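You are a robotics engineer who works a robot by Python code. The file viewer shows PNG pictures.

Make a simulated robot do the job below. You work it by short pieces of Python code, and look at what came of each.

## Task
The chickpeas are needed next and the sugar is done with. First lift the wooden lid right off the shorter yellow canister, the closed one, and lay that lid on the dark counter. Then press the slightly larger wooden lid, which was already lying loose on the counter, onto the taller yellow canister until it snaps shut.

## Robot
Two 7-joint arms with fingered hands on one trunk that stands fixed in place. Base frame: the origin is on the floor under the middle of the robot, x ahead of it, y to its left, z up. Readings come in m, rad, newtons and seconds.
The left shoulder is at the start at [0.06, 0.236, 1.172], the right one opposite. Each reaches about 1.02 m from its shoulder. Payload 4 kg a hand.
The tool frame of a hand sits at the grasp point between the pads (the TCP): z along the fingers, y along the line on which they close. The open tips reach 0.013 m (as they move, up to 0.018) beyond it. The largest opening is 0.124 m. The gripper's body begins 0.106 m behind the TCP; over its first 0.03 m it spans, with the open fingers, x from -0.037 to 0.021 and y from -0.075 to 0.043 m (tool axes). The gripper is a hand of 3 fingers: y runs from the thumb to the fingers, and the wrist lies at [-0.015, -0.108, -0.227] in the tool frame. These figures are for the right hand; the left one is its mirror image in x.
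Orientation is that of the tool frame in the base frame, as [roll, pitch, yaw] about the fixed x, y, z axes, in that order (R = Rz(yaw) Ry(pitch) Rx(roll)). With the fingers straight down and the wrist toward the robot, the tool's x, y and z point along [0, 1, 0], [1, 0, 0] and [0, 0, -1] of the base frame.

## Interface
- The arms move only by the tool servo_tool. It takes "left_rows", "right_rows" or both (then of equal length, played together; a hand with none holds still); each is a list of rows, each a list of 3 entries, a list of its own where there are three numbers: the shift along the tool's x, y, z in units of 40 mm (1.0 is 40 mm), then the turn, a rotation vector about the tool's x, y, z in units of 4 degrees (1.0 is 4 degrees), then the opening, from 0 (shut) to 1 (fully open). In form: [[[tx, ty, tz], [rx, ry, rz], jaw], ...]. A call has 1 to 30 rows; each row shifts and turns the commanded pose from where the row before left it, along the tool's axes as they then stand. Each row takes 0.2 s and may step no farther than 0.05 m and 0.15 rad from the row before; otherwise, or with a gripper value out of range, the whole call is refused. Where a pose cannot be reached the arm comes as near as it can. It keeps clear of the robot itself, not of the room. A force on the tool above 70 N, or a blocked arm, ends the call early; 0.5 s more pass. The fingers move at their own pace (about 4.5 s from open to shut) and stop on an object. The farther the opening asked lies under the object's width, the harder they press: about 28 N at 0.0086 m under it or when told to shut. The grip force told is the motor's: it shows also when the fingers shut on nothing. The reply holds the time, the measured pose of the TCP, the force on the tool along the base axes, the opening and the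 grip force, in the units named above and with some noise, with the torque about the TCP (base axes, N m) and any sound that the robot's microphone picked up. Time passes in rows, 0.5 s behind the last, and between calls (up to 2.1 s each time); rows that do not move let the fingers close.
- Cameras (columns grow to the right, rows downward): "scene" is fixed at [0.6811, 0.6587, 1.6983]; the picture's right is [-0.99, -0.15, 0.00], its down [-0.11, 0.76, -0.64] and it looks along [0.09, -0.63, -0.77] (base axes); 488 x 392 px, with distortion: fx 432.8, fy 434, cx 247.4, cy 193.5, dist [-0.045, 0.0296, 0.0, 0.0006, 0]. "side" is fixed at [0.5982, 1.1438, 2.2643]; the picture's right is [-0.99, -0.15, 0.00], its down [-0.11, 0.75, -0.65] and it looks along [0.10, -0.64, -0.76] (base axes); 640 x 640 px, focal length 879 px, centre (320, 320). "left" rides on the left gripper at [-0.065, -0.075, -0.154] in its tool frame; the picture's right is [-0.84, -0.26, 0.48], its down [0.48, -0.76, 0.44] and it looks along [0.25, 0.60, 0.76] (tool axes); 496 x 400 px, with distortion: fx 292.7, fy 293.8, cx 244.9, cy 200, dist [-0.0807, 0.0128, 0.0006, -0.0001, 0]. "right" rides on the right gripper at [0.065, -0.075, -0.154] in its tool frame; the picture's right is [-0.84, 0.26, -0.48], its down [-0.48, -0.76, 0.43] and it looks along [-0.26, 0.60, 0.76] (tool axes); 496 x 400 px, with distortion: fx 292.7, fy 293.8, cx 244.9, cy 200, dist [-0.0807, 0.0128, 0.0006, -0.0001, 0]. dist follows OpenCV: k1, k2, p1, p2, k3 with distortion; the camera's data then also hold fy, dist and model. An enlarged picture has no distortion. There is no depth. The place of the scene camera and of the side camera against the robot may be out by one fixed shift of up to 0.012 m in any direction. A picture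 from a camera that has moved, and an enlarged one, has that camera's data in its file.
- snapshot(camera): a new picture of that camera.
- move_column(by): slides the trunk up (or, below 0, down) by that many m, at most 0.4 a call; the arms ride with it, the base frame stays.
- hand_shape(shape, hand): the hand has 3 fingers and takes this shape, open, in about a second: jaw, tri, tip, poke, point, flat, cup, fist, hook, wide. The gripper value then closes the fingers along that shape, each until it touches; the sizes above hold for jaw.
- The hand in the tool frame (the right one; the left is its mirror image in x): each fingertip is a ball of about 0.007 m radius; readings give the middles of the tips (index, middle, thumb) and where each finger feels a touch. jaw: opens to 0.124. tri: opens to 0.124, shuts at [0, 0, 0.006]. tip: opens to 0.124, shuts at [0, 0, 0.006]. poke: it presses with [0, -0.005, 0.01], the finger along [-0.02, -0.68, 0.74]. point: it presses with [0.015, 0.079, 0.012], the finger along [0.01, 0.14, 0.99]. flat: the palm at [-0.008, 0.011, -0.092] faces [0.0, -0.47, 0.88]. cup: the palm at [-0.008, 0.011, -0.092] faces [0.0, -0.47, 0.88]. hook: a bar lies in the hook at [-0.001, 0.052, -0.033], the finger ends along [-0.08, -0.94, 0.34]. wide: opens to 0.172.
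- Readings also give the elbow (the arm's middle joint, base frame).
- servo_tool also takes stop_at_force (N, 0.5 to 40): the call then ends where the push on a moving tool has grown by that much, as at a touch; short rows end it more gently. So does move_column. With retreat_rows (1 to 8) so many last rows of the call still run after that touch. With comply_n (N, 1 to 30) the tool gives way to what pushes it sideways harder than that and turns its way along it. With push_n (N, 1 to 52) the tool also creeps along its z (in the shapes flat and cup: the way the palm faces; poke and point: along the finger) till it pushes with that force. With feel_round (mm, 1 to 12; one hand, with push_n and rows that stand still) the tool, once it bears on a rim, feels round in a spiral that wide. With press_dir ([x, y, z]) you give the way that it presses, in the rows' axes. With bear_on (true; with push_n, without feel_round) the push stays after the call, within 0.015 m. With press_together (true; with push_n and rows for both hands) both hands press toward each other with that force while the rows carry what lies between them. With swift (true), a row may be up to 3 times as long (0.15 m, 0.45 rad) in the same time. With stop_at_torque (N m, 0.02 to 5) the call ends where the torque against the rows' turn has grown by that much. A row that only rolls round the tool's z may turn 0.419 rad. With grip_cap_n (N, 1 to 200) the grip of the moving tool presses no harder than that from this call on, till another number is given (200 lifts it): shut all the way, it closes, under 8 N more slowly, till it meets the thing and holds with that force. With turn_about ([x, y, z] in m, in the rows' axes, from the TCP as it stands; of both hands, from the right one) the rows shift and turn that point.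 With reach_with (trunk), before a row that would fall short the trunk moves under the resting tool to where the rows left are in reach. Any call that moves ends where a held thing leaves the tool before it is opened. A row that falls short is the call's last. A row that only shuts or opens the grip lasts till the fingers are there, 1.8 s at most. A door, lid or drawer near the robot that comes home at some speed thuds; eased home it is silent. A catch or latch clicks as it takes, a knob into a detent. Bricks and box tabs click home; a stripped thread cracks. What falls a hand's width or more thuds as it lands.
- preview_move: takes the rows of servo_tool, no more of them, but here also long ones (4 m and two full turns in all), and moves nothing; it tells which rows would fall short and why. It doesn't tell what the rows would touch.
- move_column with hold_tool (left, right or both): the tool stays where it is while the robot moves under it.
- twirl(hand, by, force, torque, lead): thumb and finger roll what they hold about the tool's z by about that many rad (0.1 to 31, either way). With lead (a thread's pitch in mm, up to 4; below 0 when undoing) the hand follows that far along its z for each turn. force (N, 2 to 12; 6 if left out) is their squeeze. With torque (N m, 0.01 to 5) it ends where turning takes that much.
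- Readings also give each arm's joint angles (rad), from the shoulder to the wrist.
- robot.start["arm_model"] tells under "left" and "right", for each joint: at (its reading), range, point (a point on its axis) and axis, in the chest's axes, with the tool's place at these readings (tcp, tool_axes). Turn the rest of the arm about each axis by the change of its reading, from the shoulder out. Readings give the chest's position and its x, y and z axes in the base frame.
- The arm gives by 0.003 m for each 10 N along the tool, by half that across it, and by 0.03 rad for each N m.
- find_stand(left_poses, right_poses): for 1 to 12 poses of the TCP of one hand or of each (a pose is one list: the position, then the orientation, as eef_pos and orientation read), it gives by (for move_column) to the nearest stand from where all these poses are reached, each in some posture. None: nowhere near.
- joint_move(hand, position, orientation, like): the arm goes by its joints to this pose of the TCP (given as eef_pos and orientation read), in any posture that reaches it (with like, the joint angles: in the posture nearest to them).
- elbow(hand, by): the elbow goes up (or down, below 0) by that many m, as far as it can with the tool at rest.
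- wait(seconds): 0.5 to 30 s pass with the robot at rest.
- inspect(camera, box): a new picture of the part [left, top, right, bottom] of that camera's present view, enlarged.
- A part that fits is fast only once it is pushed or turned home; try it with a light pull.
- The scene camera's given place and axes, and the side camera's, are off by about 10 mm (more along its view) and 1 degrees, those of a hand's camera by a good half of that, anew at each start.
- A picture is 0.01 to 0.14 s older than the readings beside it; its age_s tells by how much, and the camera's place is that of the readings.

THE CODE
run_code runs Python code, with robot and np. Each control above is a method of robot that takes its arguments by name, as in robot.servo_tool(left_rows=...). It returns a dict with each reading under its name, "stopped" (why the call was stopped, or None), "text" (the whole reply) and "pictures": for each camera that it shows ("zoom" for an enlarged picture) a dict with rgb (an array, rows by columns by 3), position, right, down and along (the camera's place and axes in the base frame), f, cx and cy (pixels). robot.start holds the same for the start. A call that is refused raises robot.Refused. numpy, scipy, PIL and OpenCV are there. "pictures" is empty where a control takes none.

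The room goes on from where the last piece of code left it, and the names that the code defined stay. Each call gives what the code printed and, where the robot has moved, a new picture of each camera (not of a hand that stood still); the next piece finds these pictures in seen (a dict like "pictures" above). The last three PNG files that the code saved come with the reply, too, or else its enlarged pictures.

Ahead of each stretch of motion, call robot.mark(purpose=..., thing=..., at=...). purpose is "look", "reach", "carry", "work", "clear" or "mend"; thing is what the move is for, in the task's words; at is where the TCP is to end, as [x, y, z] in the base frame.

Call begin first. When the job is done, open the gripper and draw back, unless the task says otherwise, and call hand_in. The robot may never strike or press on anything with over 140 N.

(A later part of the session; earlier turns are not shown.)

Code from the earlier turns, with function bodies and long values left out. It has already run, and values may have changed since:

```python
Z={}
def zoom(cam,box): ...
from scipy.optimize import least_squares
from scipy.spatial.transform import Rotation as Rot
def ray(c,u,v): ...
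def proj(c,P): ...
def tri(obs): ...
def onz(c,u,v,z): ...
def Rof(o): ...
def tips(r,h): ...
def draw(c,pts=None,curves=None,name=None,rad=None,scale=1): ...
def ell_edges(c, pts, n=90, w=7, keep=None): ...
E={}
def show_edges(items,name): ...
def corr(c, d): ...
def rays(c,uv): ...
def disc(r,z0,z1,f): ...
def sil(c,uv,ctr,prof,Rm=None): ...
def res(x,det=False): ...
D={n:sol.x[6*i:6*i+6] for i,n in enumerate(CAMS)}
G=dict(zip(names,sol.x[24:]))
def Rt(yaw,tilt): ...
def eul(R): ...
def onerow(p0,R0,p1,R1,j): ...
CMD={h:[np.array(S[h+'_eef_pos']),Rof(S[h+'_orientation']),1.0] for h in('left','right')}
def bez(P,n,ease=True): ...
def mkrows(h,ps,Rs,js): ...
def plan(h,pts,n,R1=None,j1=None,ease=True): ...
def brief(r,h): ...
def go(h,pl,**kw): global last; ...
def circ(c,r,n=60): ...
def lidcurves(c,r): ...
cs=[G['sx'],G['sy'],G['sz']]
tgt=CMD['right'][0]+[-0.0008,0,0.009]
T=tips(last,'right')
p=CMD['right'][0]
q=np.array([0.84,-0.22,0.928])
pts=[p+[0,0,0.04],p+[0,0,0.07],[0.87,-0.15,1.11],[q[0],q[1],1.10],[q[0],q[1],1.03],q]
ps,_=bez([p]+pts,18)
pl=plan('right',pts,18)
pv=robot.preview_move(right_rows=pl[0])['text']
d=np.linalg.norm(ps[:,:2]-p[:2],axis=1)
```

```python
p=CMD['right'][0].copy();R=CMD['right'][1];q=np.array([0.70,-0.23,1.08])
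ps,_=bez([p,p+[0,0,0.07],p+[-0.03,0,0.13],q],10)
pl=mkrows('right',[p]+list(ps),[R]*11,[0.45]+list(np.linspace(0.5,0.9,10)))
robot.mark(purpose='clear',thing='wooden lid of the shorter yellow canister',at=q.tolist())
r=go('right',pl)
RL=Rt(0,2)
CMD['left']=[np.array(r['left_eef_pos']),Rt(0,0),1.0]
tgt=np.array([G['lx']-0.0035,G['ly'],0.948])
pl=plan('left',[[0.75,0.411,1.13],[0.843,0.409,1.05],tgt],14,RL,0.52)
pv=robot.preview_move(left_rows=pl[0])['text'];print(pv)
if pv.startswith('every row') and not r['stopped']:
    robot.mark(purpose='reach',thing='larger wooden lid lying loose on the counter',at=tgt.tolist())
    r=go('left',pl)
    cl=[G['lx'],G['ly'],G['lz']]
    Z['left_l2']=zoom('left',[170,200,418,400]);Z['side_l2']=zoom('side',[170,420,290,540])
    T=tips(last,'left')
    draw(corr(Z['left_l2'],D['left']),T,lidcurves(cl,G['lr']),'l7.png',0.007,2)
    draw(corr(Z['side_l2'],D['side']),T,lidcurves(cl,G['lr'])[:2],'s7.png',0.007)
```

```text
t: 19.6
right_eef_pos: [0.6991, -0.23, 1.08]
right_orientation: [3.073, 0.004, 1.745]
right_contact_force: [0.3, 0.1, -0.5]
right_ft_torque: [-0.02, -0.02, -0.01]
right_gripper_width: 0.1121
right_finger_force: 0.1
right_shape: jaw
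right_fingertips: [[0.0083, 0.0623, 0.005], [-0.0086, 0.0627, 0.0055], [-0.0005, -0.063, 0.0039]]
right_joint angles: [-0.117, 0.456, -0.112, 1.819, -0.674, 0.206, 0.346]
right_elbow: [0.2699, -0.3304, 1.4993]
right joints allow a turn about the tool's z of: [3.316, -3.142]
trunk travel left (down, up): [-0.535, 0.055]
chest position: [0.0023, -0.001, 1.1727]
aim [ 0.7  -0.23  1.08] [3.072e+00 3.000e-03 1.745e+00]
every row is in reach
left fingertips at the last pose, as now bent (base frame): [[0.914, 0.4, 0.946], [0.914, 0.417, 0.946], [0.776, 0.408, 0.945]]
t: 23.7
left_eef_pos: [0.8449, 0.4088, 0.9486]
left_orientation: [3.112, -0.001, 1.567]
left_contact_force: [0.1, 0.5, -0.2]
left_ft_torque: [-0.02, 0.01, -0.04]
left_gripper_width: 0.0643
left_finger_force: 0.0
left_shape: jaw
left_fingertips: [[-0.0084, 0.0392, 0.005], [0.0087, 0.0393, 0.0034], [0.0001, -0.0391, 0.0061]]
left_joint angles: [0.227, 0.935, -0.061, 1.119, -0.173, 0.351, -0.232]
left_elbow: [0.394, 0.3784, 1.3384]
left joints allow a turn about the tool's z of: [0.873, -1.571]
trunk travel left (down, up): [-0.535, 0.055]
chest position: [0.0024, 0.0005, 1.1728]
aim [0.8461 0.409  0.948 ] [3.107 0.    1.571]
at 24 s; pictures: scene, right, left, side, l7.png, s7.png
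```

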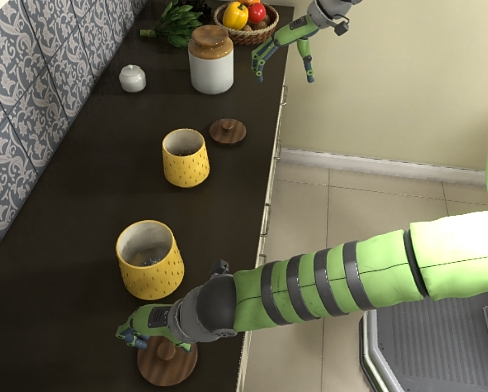

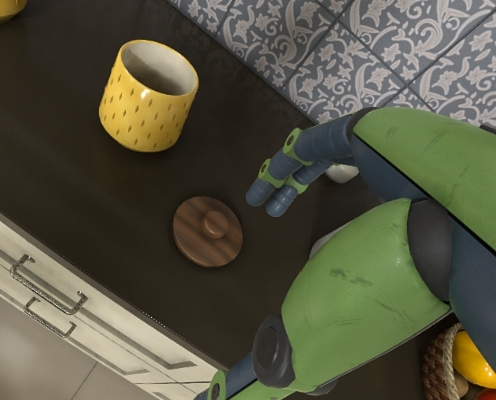

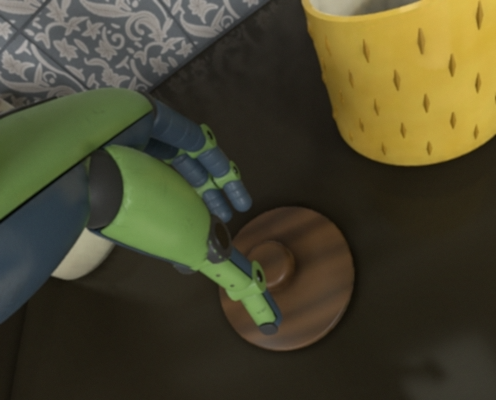

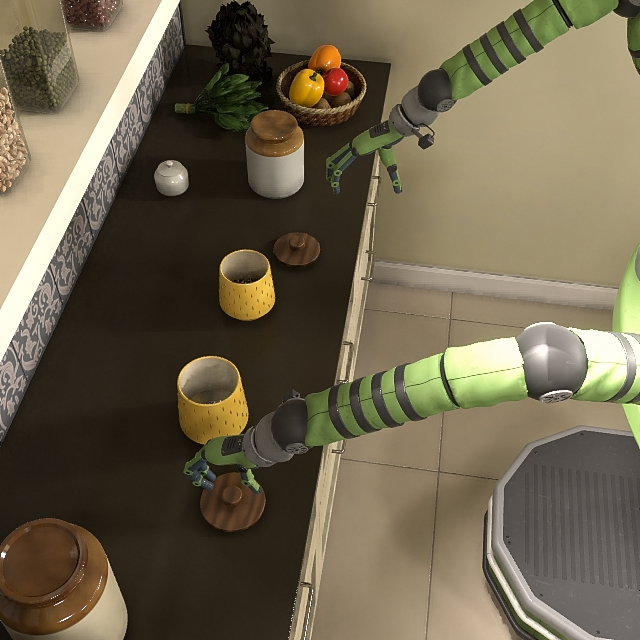

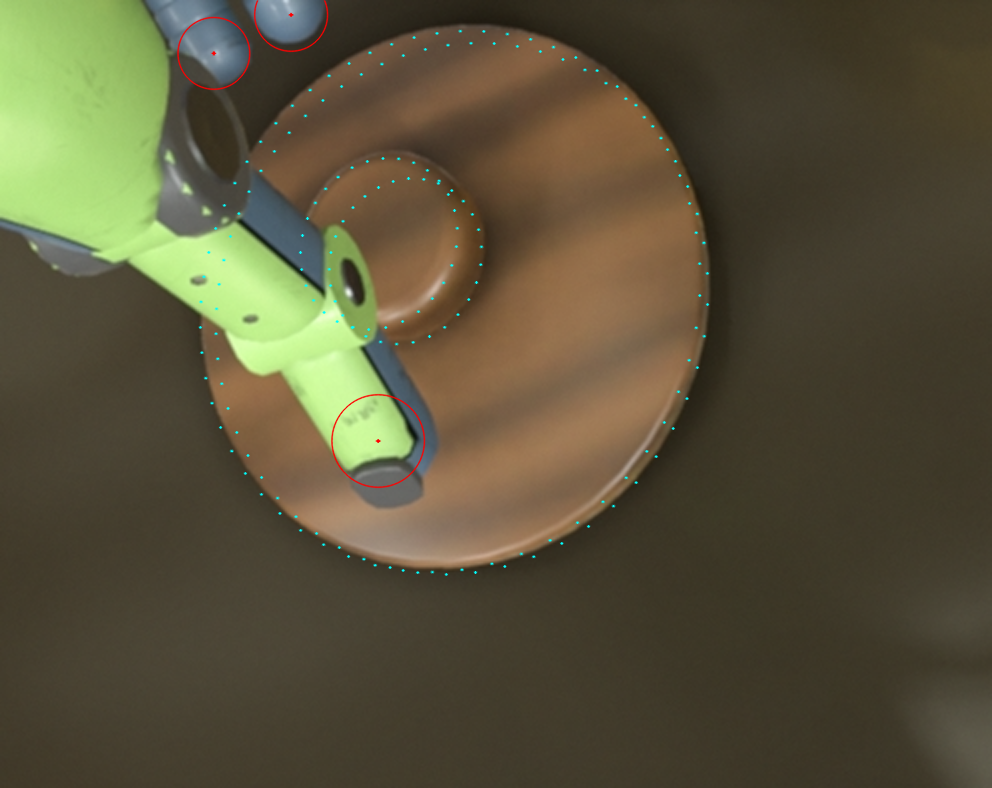

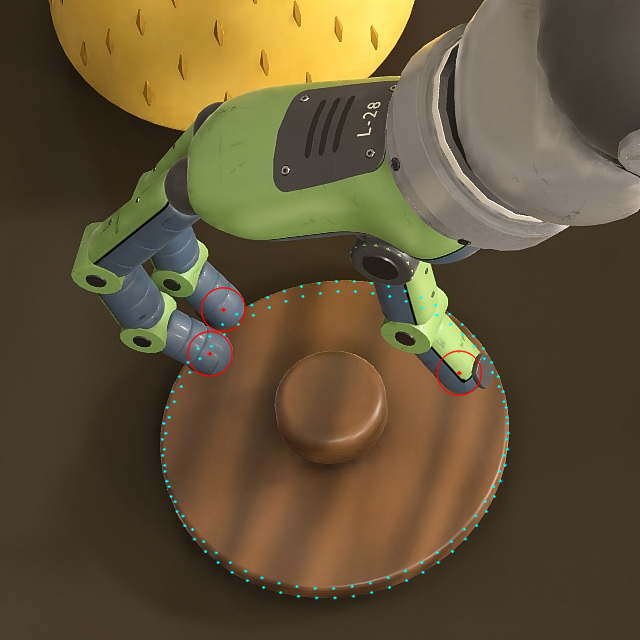

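```python
r7=last
CMD['left'][0]=np.array([0.8452,0.4088,0.9484])
tgt=np.array([0.8462,0.4088,0.9103])
robot.mark(purpose='reach',thing='larger wooden lid lying loose on the counter',at=tgt.tolist())
ps,_=bez([CMD['left'][0],tgt],6)
r=go('left',mkrows('left',list(ps)+[tgt]*3,[RL]*9,list(np.linspace(0.51,0.42,6))+[0.15]*3))
r8=last
Z['left_l3']=zoom('left',[160,170,420,380]);Z['side_l3']=zoom('side',[180,450,290,560])
T=tips(last,'left')
draw(corr(Z['left_l3'],D['left']),T,lidcurves(cl,G['lr']),'l8.png',0.007,2)
draw(corr(Z['side_l3'],D['side']),T,lidcurves(cl,G['lr'])[:2],'s8.png',0.007);
```

```text
t: 26.7
left_eef_pos: [0.8464, 0.4087, 0.9126]
left_orientation: [3.107, -0.003, 1.568]
left_contact_force: [-0.3, 0.4, 2.3]
left_mean force: [-0.76, 0.28, 2.13]
left_ft_torque: [-0.01, -0.09, -0.02]
left_gripper_width: 0.0313
left_finger_force: 27.9
left_shape: jaw
left_fingertips: [[-0.0082, 0.0242, 0.0042], [0.0093, 0.0261, 0.0053], [0.0014, -0.0178, 0.0076]]
left_touch: [[-0.006, 0.0202, 0.0051], [0.0078, 0.0216, 0.0044], [0.0001, -0.0101, -0.0015]]
left_joint angles: [0.246, 0.99, -0.054, 1.112, -0.173, 0.298, -0.241]
left_elbow: [0.4015, 0.3805, 1.3138]
left joints allow a turn about the tool's z of: [0.873, -1.571]
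trunk travel left (down, up): [-0.535, 0.055]
chest position: [0.0022, 0.0004, 1.1728]
aim [0.8462 0.4088 0.9103] [3.107 0.    1.571]
at 27 s; pictures: scene, left, side, l8.png, s8.png
```

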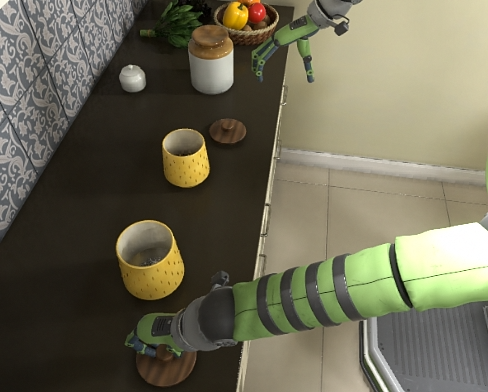

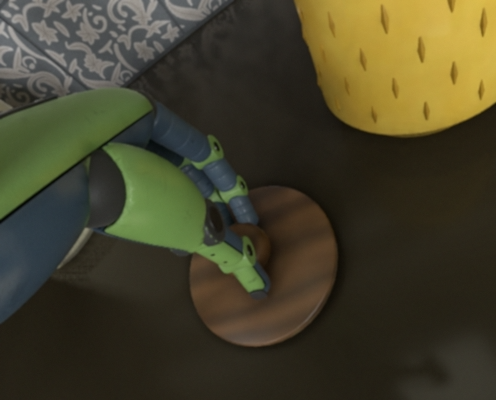

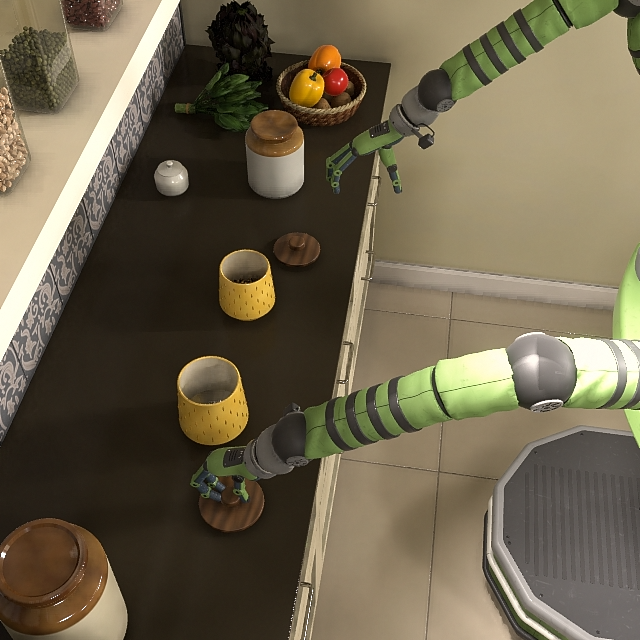

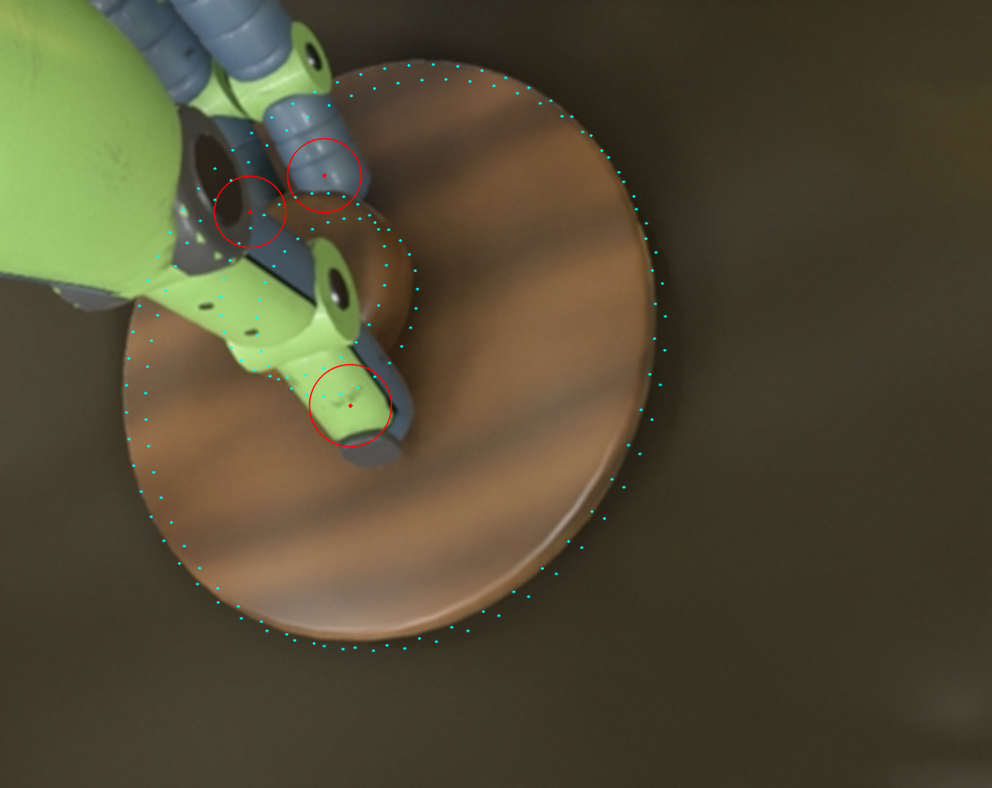

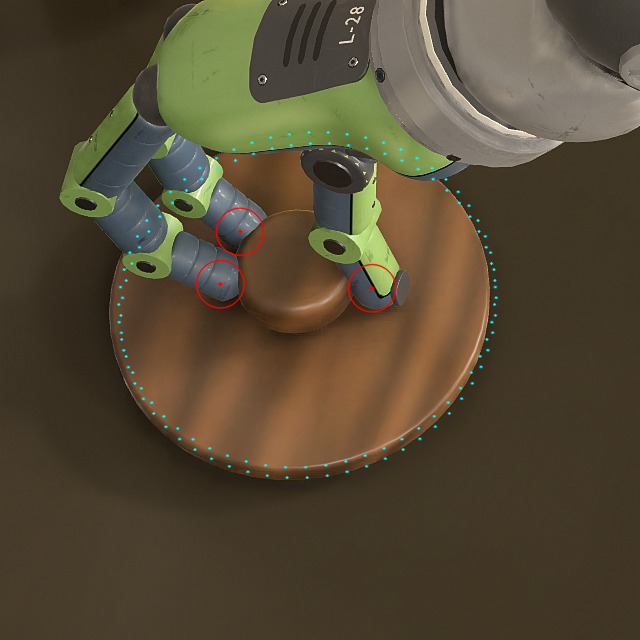

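```python
CMD['left'][0]=np.array([0.8463,0.4087,0.9112])
p=CMD['left'][0];q=np.array([G['tx']-0.0053,G['ty']-0.0008,1.070])
pts=[p+[0,0,0.10],p+[0,0,0.19],[0.86,0.375,1.13],[0.90,0.28,1.11],q+[0,0,0.035],q]
ps,_=bez([p]+pts,18)
d=np.linalg.norm(ps[:,:2]-q[:2],axis=1)
print(np.c_[d,ps[:,2]].round(3).tolist())
pl=plan('left',pts,18,Rt(0,3))
pv=robot.preview_move(left_rows=pl[0])['text'];print(pv)
if pv.startswith('every row') and ps[(d<0.14),2].min()>1.065:
    robot.mark(purpose='carry',thing='larger wooden lid, onto the taller yellow canister',at=q.tolist())
    r9=r=go('left',pl)
    Z['left_h']=zoom('left',[160,170,420,380]);Z['side_h']=zoom('side',[155,325,265,435]);Z['scene_h']=zoom('scene',[85,190,205,286])
```

```text
[[0.173, 0.918], [0.173, 0.929], [0.173, 0.944], [0.173, 0.963], [0.172, 0.983], [0.17, 1.006], [0.165, 1.03], [0.158, 1.054], [0.144, 1.077], [0.125, 1.094], [0.101, 1.104], [0.077, 1.107], [0.054, 1.107], [0.034, 1.103], [0.017, 1.096], [0.005, 1.087], [0.001, 1.077], [0.0, 1.07]]
every row is in reach
left fingertips at the last pose, as now bent (base frame): [[0.938, 0.241, 1.067], [0.94, 0.258, 1.066], [0.896, 0.25, 1.061]]
t: 31.8
left_eef_pos: [0.9133, 0.249, 1.0686]
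left_orientation: [3.088, 0.004, 1.568]
left_contact_force: [0.0, 0.2, -1.5]
left_ft_torque: [0.0, 0.04, -0.03]
left_gripper_width: 0.0277
left_finger_force: 27.7
left_shape: jaw
left_fingertips: [[-0.0082, 0.0244, 0.0045], [0.0103, 0.026, 0.0048], [0.0004, -0.0177, 0.007]]
left_touch: [[-0.0064, 0.0201, 0.0046], [0.0083, 0.0215, 0.0058], [-0.0006, -0.0101, -0.0016]]
left_joint angles: [-0.089, 1.031, -0.188, 0.782, -0.225, 0.637, 0.052]
left_elbow: [0.4191, 0.2715, 1.3408]
left joints allow a turn about the tool's z of: [0.524, -0.873]
trunk travel left (down, up): [-0.535, 0.055]
chest position: [0.0026, 0.0, 1.1728]
aim [0.9139 0.2493 1.07  ] [3.089 0.    1.571]
at 32 s; pictures: scene, left, side, 070_zoom.png, 071_zoom.png, 072_zoom.png
```

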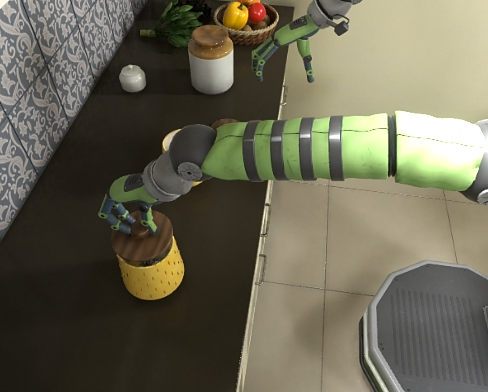

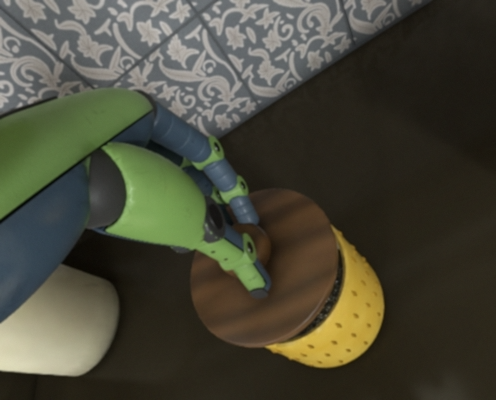

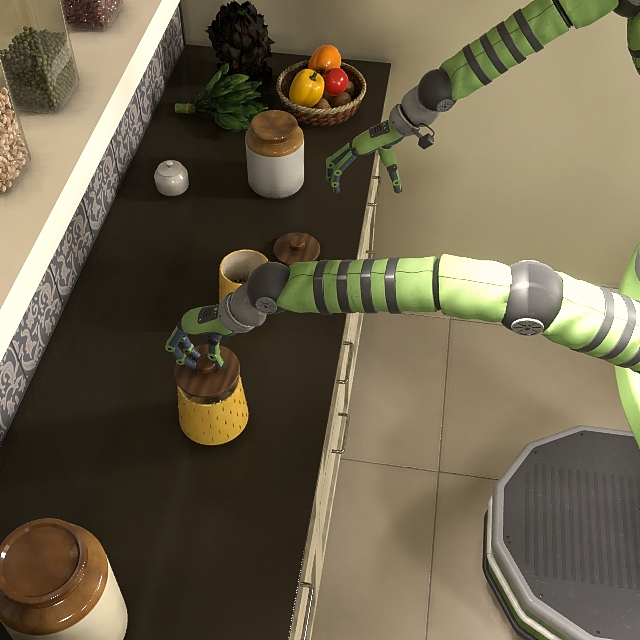

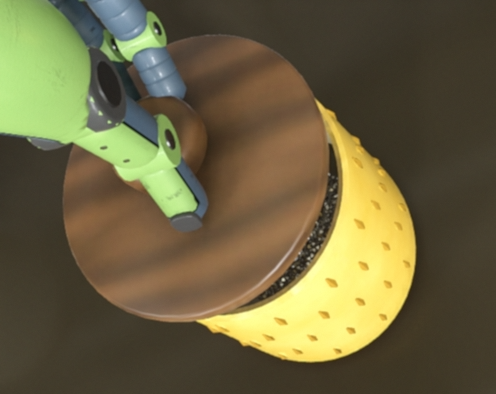

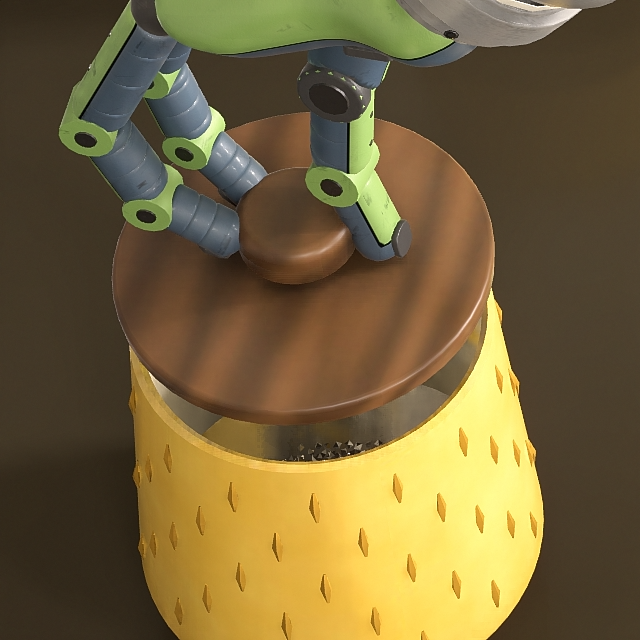

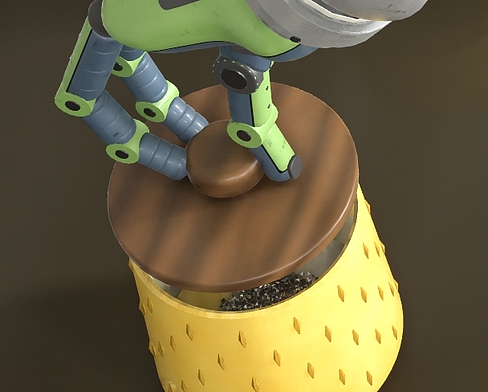

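```python
H={'side_h':ell_edges(Z['side_h'],[(112,280),(160,382),(290,425),(430,378),(495,250),(450,155),(290,113),(380,118),(125,225)],w=5,keep=lambda x,y: not(x<235 and y<235) and not(303<x<385 and y<200)),
 'scene_h':ell_edges(Z['scene_h'],[(107,195),(140,267),(220,292),(315,258),(359,170),(325,103),(215,85),(285,86)],w=4,keep=lambda x,y: not(x<195 and y<170) and not(220<x<282 and y<150)),
 'left_h':ell_edges(Z['left_h'],[(215,34),(290,63),(329,160),(290,268),(175,322),(95,288),(63,205),(72,150),(175,41)],w=4,keep=lambda x,y: not(x<172 and y<152))}
RIM={'left_h':np.array([(331,147),(336,175),(336,200),(331,227),(320,253),(303,276),(282,293),(258,305)],float)}
L2=ell_edges(Z['left_l2'],np.array([(470,24),(640,95),(710,280),(625,485),(440,568),(270,500),(201,340),(300,95)])/2,w=4,keep=lambda x,y: not(x<135 and 72<y<168))
def fitlid(obs,c0,r,tilt=True,DD=None):
    DD=DD or D
    def f(x):
        Rm=Rot.from_rotvec([x[3],x[4],0]).as_matrix() if tilt else None
        return np.concatenate([sil(corr(Z[k],DD[k.split('_')[0]]),e,x[:3],disc(r,-G['th'],0,0.002),Rm)/0.0003 for k,e in obs.items()])
    s=least_squares(f,np.r_[c0,0,0] if tilt else np.array(c0),x_scale=0.01,loss='soft_l1')
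    return s.x[:3].round(4),np.degrees(s.x[3:]).round(2),round(float(np.sqrt((s.fun**2).mean())),2)
c0=[0.919,0.25,1.05]
print('all',fitlid(H,c0,G['lr']))
for k in H: print(k,fitlid({k:H[k]},c0,G['lr']))
print('reference, on the counter:',np.round(cl,4))
for k in E['llid']: print(k,fitlid({k:E['llid'][k]},cl,G['lr']))
print('left_l2',fitlid({'left_l2':L2},cl,G['lr']))
show_edges([(k,[v]) for k,v in H.items()],'h1.png')
ct=np.array([G['tx'],G['ty'],G['tz']])
draw(corr(Z['left_h'],D['left']),None,[circ(ct,G['tr'],120)],'h2.png',None,2)
draw(corr(Z['side_h'],D['side']),tips(last,'left'),[circ(ct,G['tr'],120)],'h3.png',0.007);
```

```text
all (array([0.9188, 0.2513, 1.0498]), array([-0.09,  1.12]), 1.23)
side_h (array([0.9183, 0.2525, 1.0513]), array([0.14, 1.54]), 0.6)
scene_h (array([0.9184, 0.2522, 1.0508]), array([0.01, 1.53]), 1.28)
left_h (array([0.9189, 0.2509, 1.0505]), array([0.04, 1.68]), 0.99)
reference, on the counter: [0.8496 0.409  0.893 ]
side_l (array([0.8496, 0.4089, 0.8928]), array([-0.08, -0.06]), 0.63)
scene_l (array([0.8496, 0.409 , 0.8933]), array([0.06, 0.32]), 0.32)
left_l (array([0.8497, 0.409 , 0.893 ]), array([-0.03, -0.12]), 0.88)
left_l2 (array([0.8507, 0.4083, 0.8926]), array([-0.14,  0.11]), 0.31)
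at 32 s; pictures: h1.png, h2.png, h3.png
```

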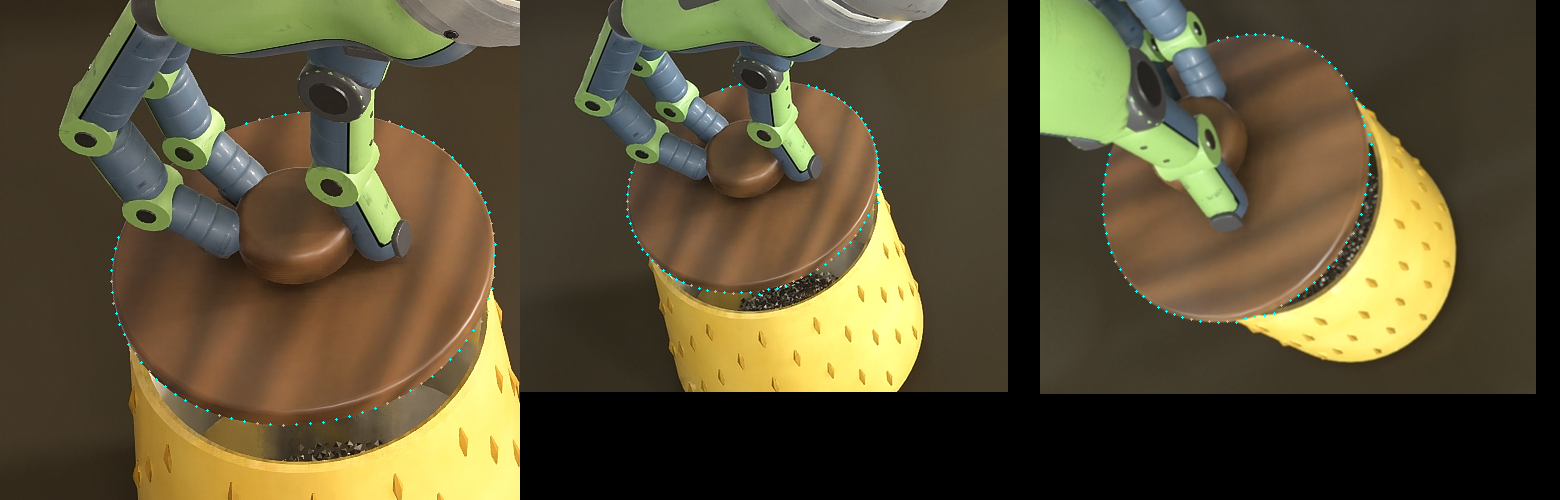

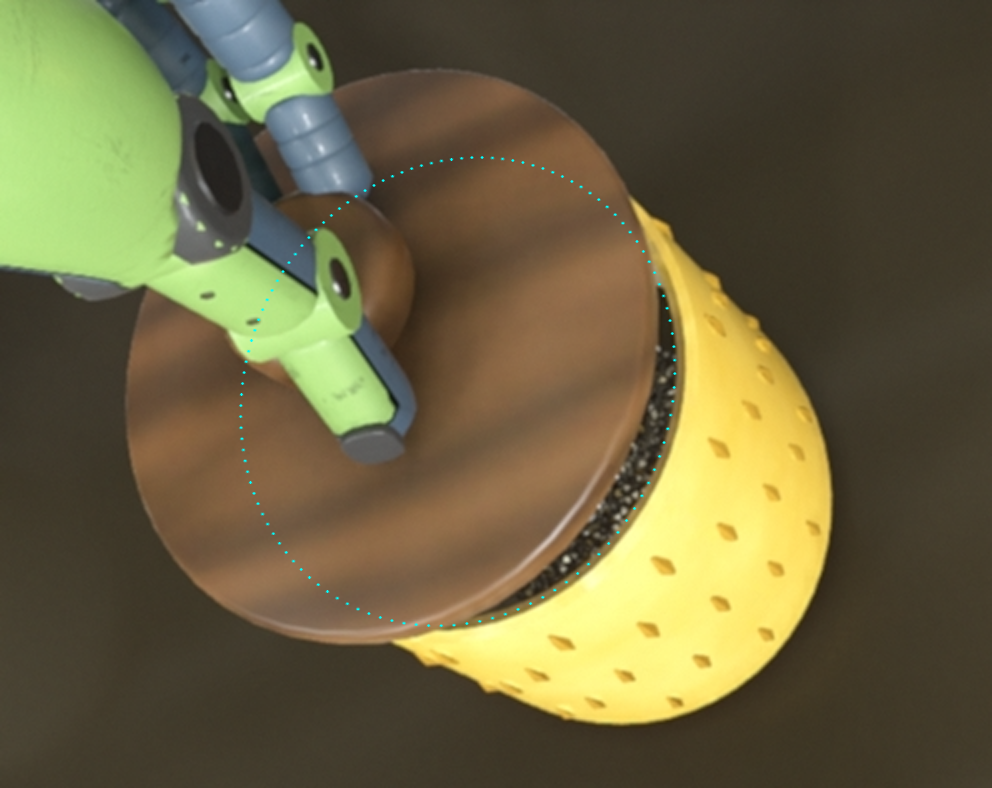

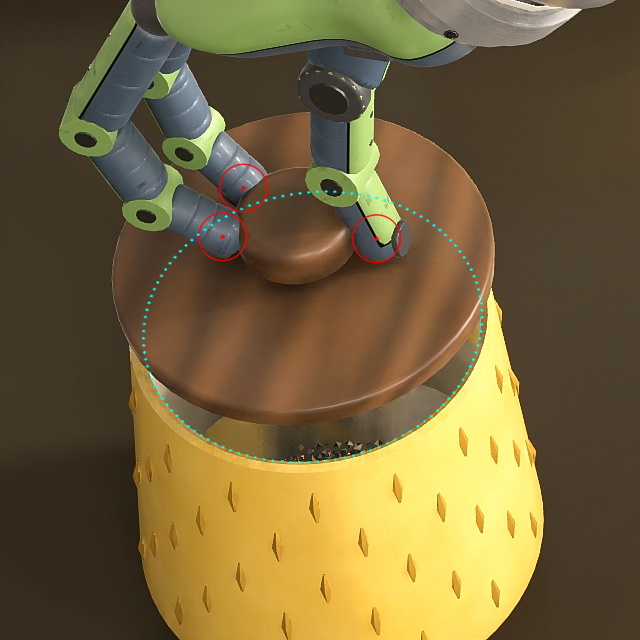

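```python
CMD['left'][0]=p=np.array([0.9135,0.2491,1.069])
q=p+[0.0002,-0.0014,0]
zs=np.array([1.0655,1.061,1.057,1.0535,1.0505,1.048,1.0455,1.043,1.041,1.039])
fr=[0.4,0.8]+[1]*8
ps=[np.r_[(p+(q-p)*f)[:2],z] for f,z in zip(fr,zs)]
robot.mark(purpose='carry',thing='larger wooden lid, onto the taller yellow canister',at=[q[0],q[1],1.042])
r10=r=go('left',mkrows('left',ps,[Rt(0,3+1.5*f) for f in fr],[0.15]*10),stop_at_force=5)
Z['left_h2']=zoom('left',[160,170,420,380]);Z['side_h2']=zoom('side',[155,335,265,445])
seat=ct+[0,0,G['th']]
draw(corr(Z['left_h2'],D['left']),None,lidcurves(seat,G['lr'])[:2],'i1.png',None,2)
draw(corr(Z['side_h2'],D['side']),None,lidcurves(seat,G['lr'])[:2],'i2.png',0.007);
```

```text
t: 34.7
left_eef_pos: [0.9131, 0.2481, 1.0432]
left_orientation: [3.066, -0.001, 1.568]
left_contact_force: [-0.1, 0.0, 1.2]
left_ft_torque: [-0.03, 0.03, 0.01]
left_gripper_width: 0.0291
left_finger_force: 28.0
left_shape: jaw
left_fingertips: [[-0.0075, 0.0229, 0.0049], [0.0084, 0.0265, 0.0047], [0.0, -0.0196, 0.0074]]
left_touch: [[-0.0067, 0.0201, 0.0048], [0.0084, 0.0223, 0.0052], [-0.0011, -0.0099, -0.0004]]
left_joint angles: [-0.089, 1.033, -0.202, 0.853, -0.232, 0.539, 0.07]
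left_elbow: [0.4216, 0.2726, 1.3409]
left joints allow a turn about the tool's z of: [0.698, -0.873]
trunk travel left (down, up): [-0.535, 0.055]
chest position: [0.0024, 0.0, 1.1727]
stopped in row 10 (left hand): the force on the tool changed by as much as was asked; the commanded pose now lies on the row's line, as far along as the tool got
aim [0.9137 0.2477 1.039 ] [3.063 0.    1.571]
at 35 s; pictures: scene, left, side, i1.png, i2.png
```

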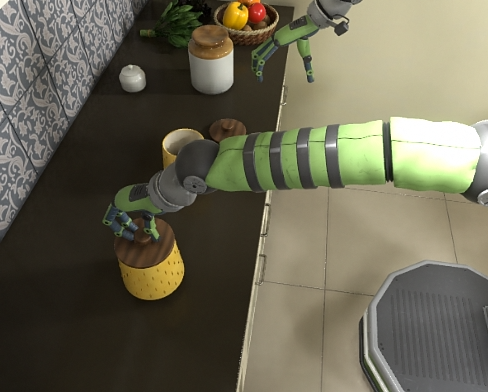

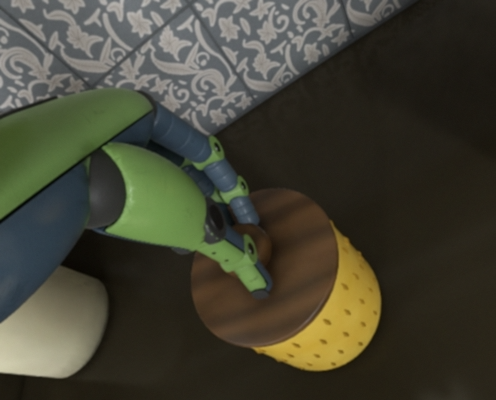

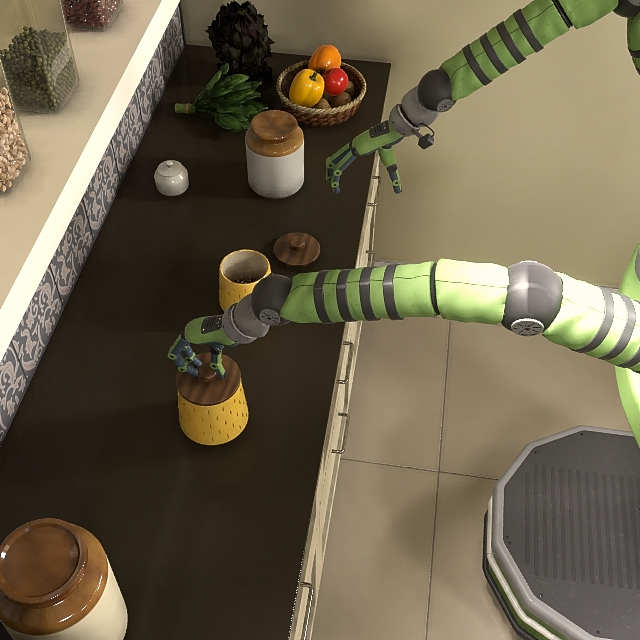

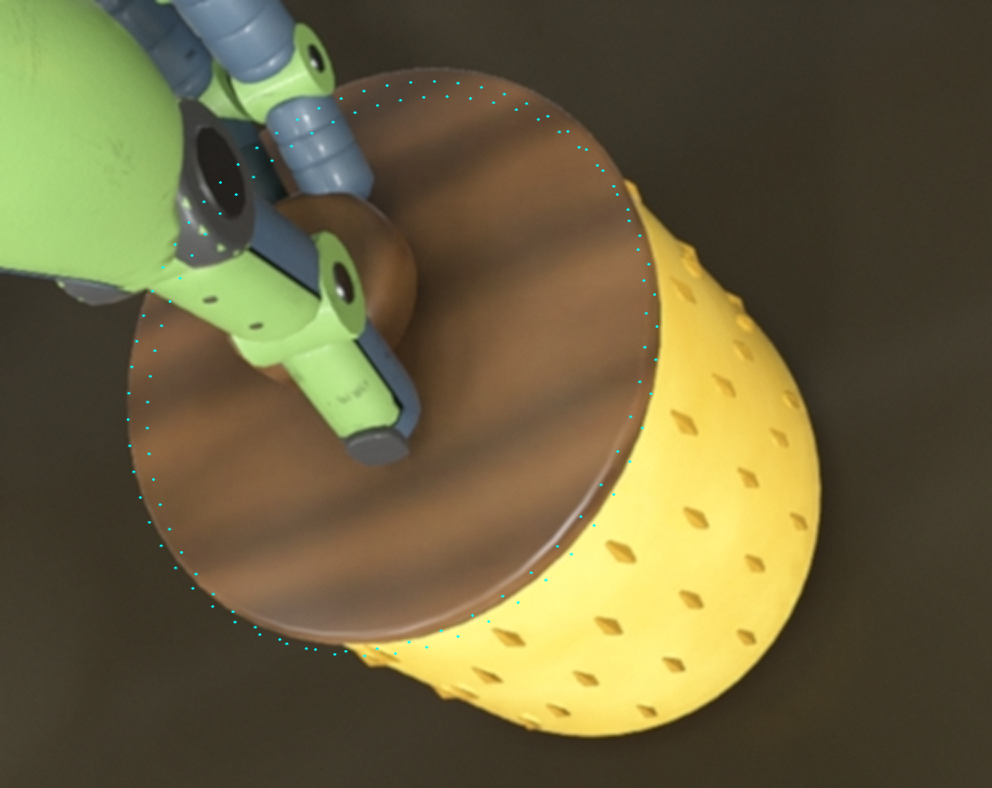

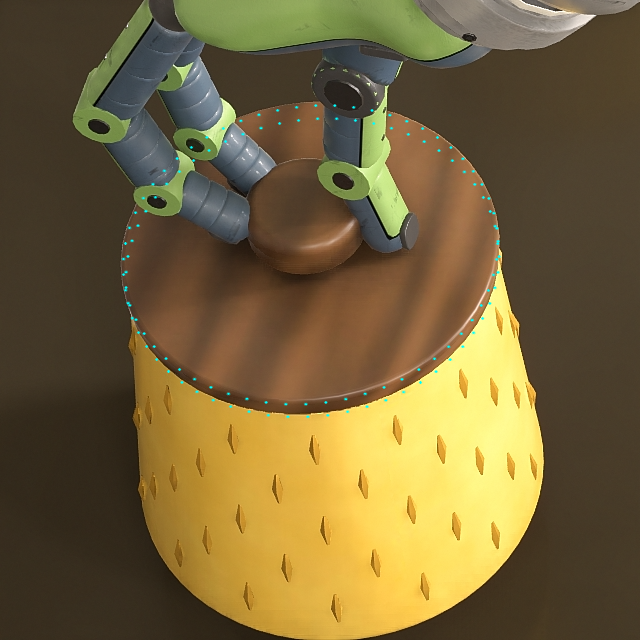

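```python
R=CMD['left'][1]
robot.mark(purpose='work',thing='larger wooden lid, pressed onto the taller yellow canister',at=[0.9131,0.2481,1.040])
r11=r=last=robot.servo_tool(left_rows=[[[0,0,0],[0,0,0],0.15]]*8,push_n=22,press_dir=(R.T@[0,0,-1]).tolist())
brief(r,'left')
Z['left_h3']=zoom('left',[160,170,420,380]);Z['side_h3']=zoom('side',[155,335,265,445])
draw(corr(Z['left_h3'],D['left']),None,lidcurves(seat,G['lr'])[:2],'j1.png',None,2)
draw(corr(Z['side_h3'],D['side']),None,lidcurves(seat,G['lr'])[:2],'j2.png',0.007);
```

```text
t: 36.5
left_eef_pos: [0.9136, 0.2456, 1.042]
left_orientation: [3.059, 0.0, 1.571]
left_contact_force: [-2.6, -0.1, 22.6]
left_mean force: [-0.85, -0.26, 15.34]
left_ft_torque: [-0.01, 0.27, 0.09]
left_gripper_width: 0.032
left_finger_force: 27.9
left_shape: jaw
left_fingertips: [[-0.0075, 0.0229, 0.0049], [0.01, 0.026, 0.0047], [-0.0004, -0.0185, 0.0088]]
left_touch: [[-0.0073, 0.0194, 0.005], [0.0076, 0.0219, 0.0043], [-0.0002, -0.0147, 0.0037]]
left_joint angles: [-0.089, 1.038, -0.206, 0.855, -0.232, 0.527, 0.075]
left_elbow: [0.4223, 0.2689, 1.3411]
left joints allow a turn about the tool's z of: [0.698, -0.873]
trunk travel left (down, up): [-0.535, 0.055]
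chest position: [0.0009, -0.0003, 1.1715]
heard: snap
at 37 s; pictures: scene, side, j1.png, j2.png
```

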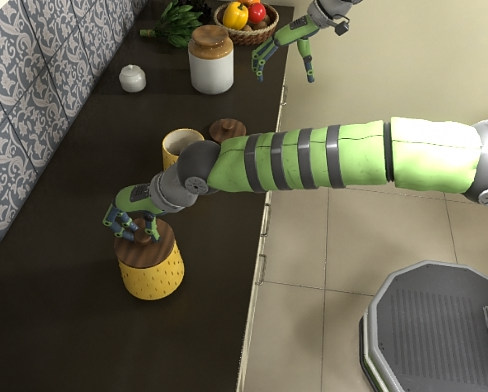

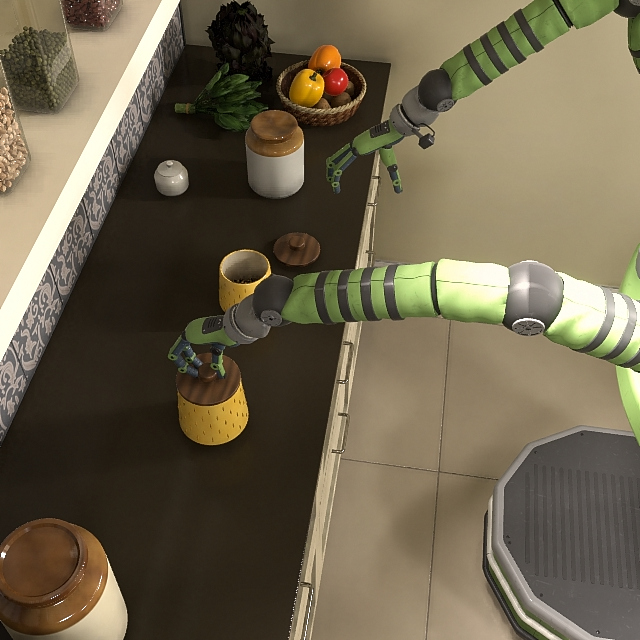

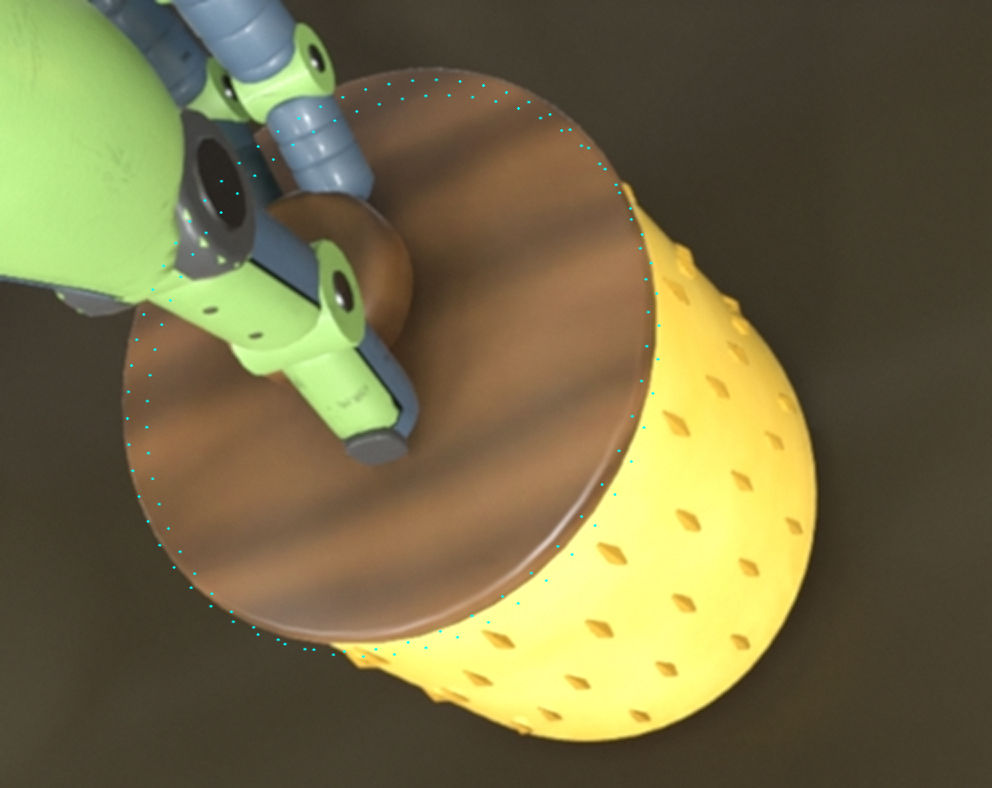

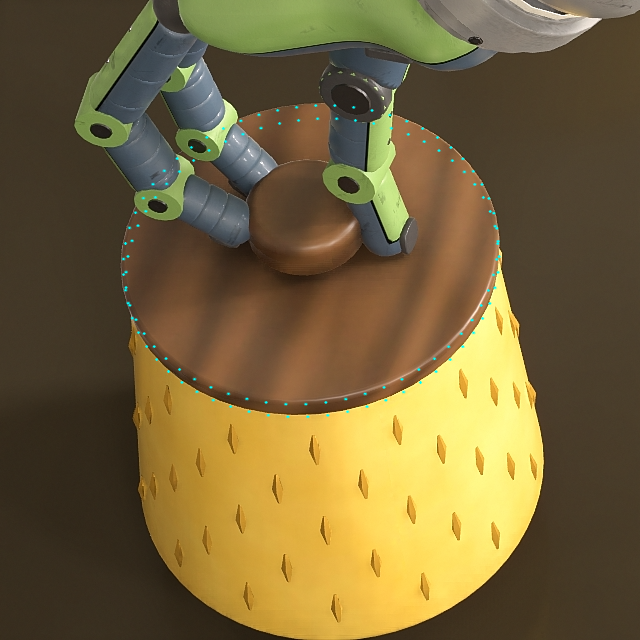

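```python
r=last=robot.wait(seconds=0.5);brief(r,'left')
```

```text
t: 37.0
left_eef_pos: [0.9136, 0.2455, 1.042]
left_orientation: [3.059, 0.0, 1.571]
left_contact_force: [-1.9, -0.8, 22.2]
left_mean force: [-2.1, -0.22, 22.9]
left_ft_torque: [-0.02, 0.25, 0.08]
left_gripper_width: 0.032
left_finger_force: 27.8
left_shape: jaw
left_fingertips: [[-0.0075, 0.0229, 0.0049], [0.01, 0.026, 0.0047], [-0.0004, -0.0185, 0.0088]]
left_touch: [[-0.0072, 0.0199, 0.0051], [0.0071, 0.0221, 0.0043], [0.0004, -0.0136, 0.0045]]
left_joint angles: [-0.089, 1.038, -0.206, 0.855, -0.232, 0.529, 0.075]
left_elbow: [0.4223, 0.2689, 1.3411]
trunk travel left (down, up): [-0.535, 0.055]
chest position: [0.001, -0.0002, 1.1715]
at 37 s; pictures: scene, side
```

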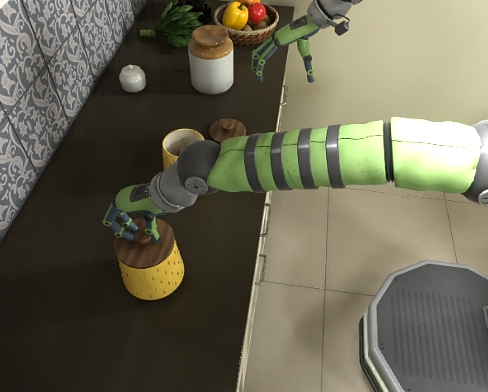

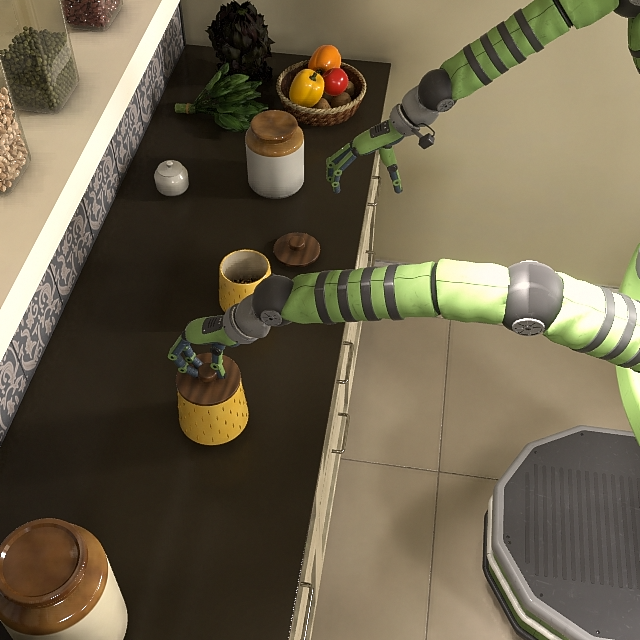

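```python
CMD['left']=[np.array([0.9133,0.248,1.0352]),Rt(0,4.5),0.15]
q=CMD['left'][0]+[0,0,0.006]
robot.mark(purpose='work',thing='larger wooden lid, pressed onto the taller yellow canister',at=[0.9133,0.248,1.042])
p=CMD['left'][0]
r=go('left',mkrows('left',[p+[0,0,0.003],p+[0,0,0.005],q,q,q],[CMD['left'][1]]*5,[0.15]*5))
```

```text
t: 38.1
left_eef_pos: [0.9138, 0.2456, 1.0424]
left_orientation: [3.06, 0.001, 1.573]
left_contact_force: [-2.1, -0.2, 11.0]
left_mean force: [-1.78, 0.27, 12.43]
left_ft_torque: [0.0, 0.19, 0.06]
left_gripper_width: 0.0324
left_finger_force: 28.3
left_shape: jaw
left_fingertips: [[-0.0075, 0.0229, 0.0049], [0.01, 0.026, 0.0047], [-0.0004, -0.0185, 0.0088]]
left_touch: [[-0.0066, 0.0201, 0.0048], [0.0075, 0.0222, 0.0054], [-0.0001, -0.0123, 0.0033]]
left_joint angles: [-0.093, 1.037, -0.209, 0.859, -0.232, 0.527, 0.08]
left_elbow: [0.4235, 0.2692, 1.3399]
left joints allow a turn about the tool's z of: [0.698, -0.873]
trunk travel left (down, up): [-0.535, 0.055]
chest position: [0.0031, -0.0006, 1.1713]
aim [0.9133 0.248  1.0412] [3.063 0.    1.571]
at 38 s; pictures: scene, side
```

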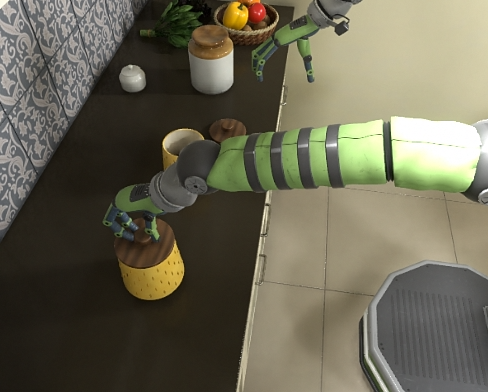

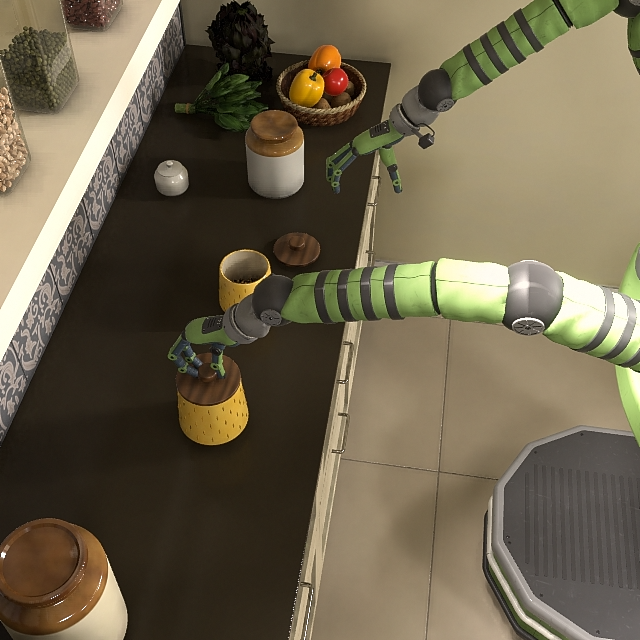

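```python
CMD['left'][0]=p=np.array([0.9138,0.247,1.0375]);R=CMD['left'][1]
p1=p+[0,0,0.004];q=np.array([0.71,0.27,1.15])
ps,_=bez([p1,p1+[0,0,0.05],p1+[-0.005,0,0.085],p1+[-0.08,0.005,0.105],q],11)
pl=mkrows('left',[p+[0,0,0.002],p1,p1]+list(ps),[R]*14,[0.15,0.2,0.5]+list(np.linspace(0.545,1.0,11)))
pv=robot.preview_move(left_rows=pl[0])['text'];print(pv,ps.round(3))
if pv.startswith('every row'):
    robot.mark(purpose='clear',thing='larger wooden lid on the taller yellow canister',at=q.tolist())
    r=go('left',pl)
    Z['side_f']=zoom('side',[155,335,265,445]);Z['side_f2']=zoom('side',[205,205,335,335])
    c=proj(corr(robot.snapshot(camera='left')['pictures']['left'],D['left']),ct-[0,0,0.03])[0];print(c)
    Z['left_fin']=zoom('left',[int(c[0]-85),max(0,int(c[1]-68)),int(c[0]+85),int(c[1]+68)])
```

```text
every row is in reach
left fingertips at the last pose, as now bent (base frame): [[0.733, 0.263, 1.144], [0.736, 0.281, 1.144], [0.693, 0.271, 1.137]] [[0.914 0.247 1.052]
 [0.912 0.247 1.071]
 [0.904 0.248 1.094]
 [0.884 0.249 1.116]
 [0.856 0.252 1.13 ]
 [0.824 0.255 1.138]
 [0.793 0.259 1.144]
 [0.764 0.263 1.147]
 [0.739 0.266 1.149]
 [0.721 0.268 1.15 ]
 [0.71  0.27  1.15 ]]
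t: 42.6
left_eef_pos: [0.7098, 0.273, 1.1466]
left_orientation: [3.063, 0.001, 1.572]
left_contact_force: [-0.1, 1.1, -0.3]
left_ft_torque: [-0.02, 0.0, -0.02]
left_gripper_width: 0.1238
left_finger_force: 0.2
left_shape: jaw
left_fingertips: [[-0.0076, 0.0689, 0.0048], [0.0088, 0.0679, 0.0048], [-0.0004, -0.0681, 0.0016]]
left_joint angles: [-0.365, 0.403, -0.422, 1.73, -0.391, 0.325, 0.227]
left_elbow: [0.2427, 0.307, 1.5184]
left joints allow a turn about the tool's z of: [2.443, -2.618]
trunk travel left (down, up): [-0.535, 0.055]
chest position: [0.0036, -0.0002, 1.1713]
aim [0.71 0.27 1.15] [3.063 0.    1.571]
[281.89198286 166.19076864]
at 43 s; pictures: scene, left, side, 088_zoom.png, 089_zoom.png, 091_zoom.png
```

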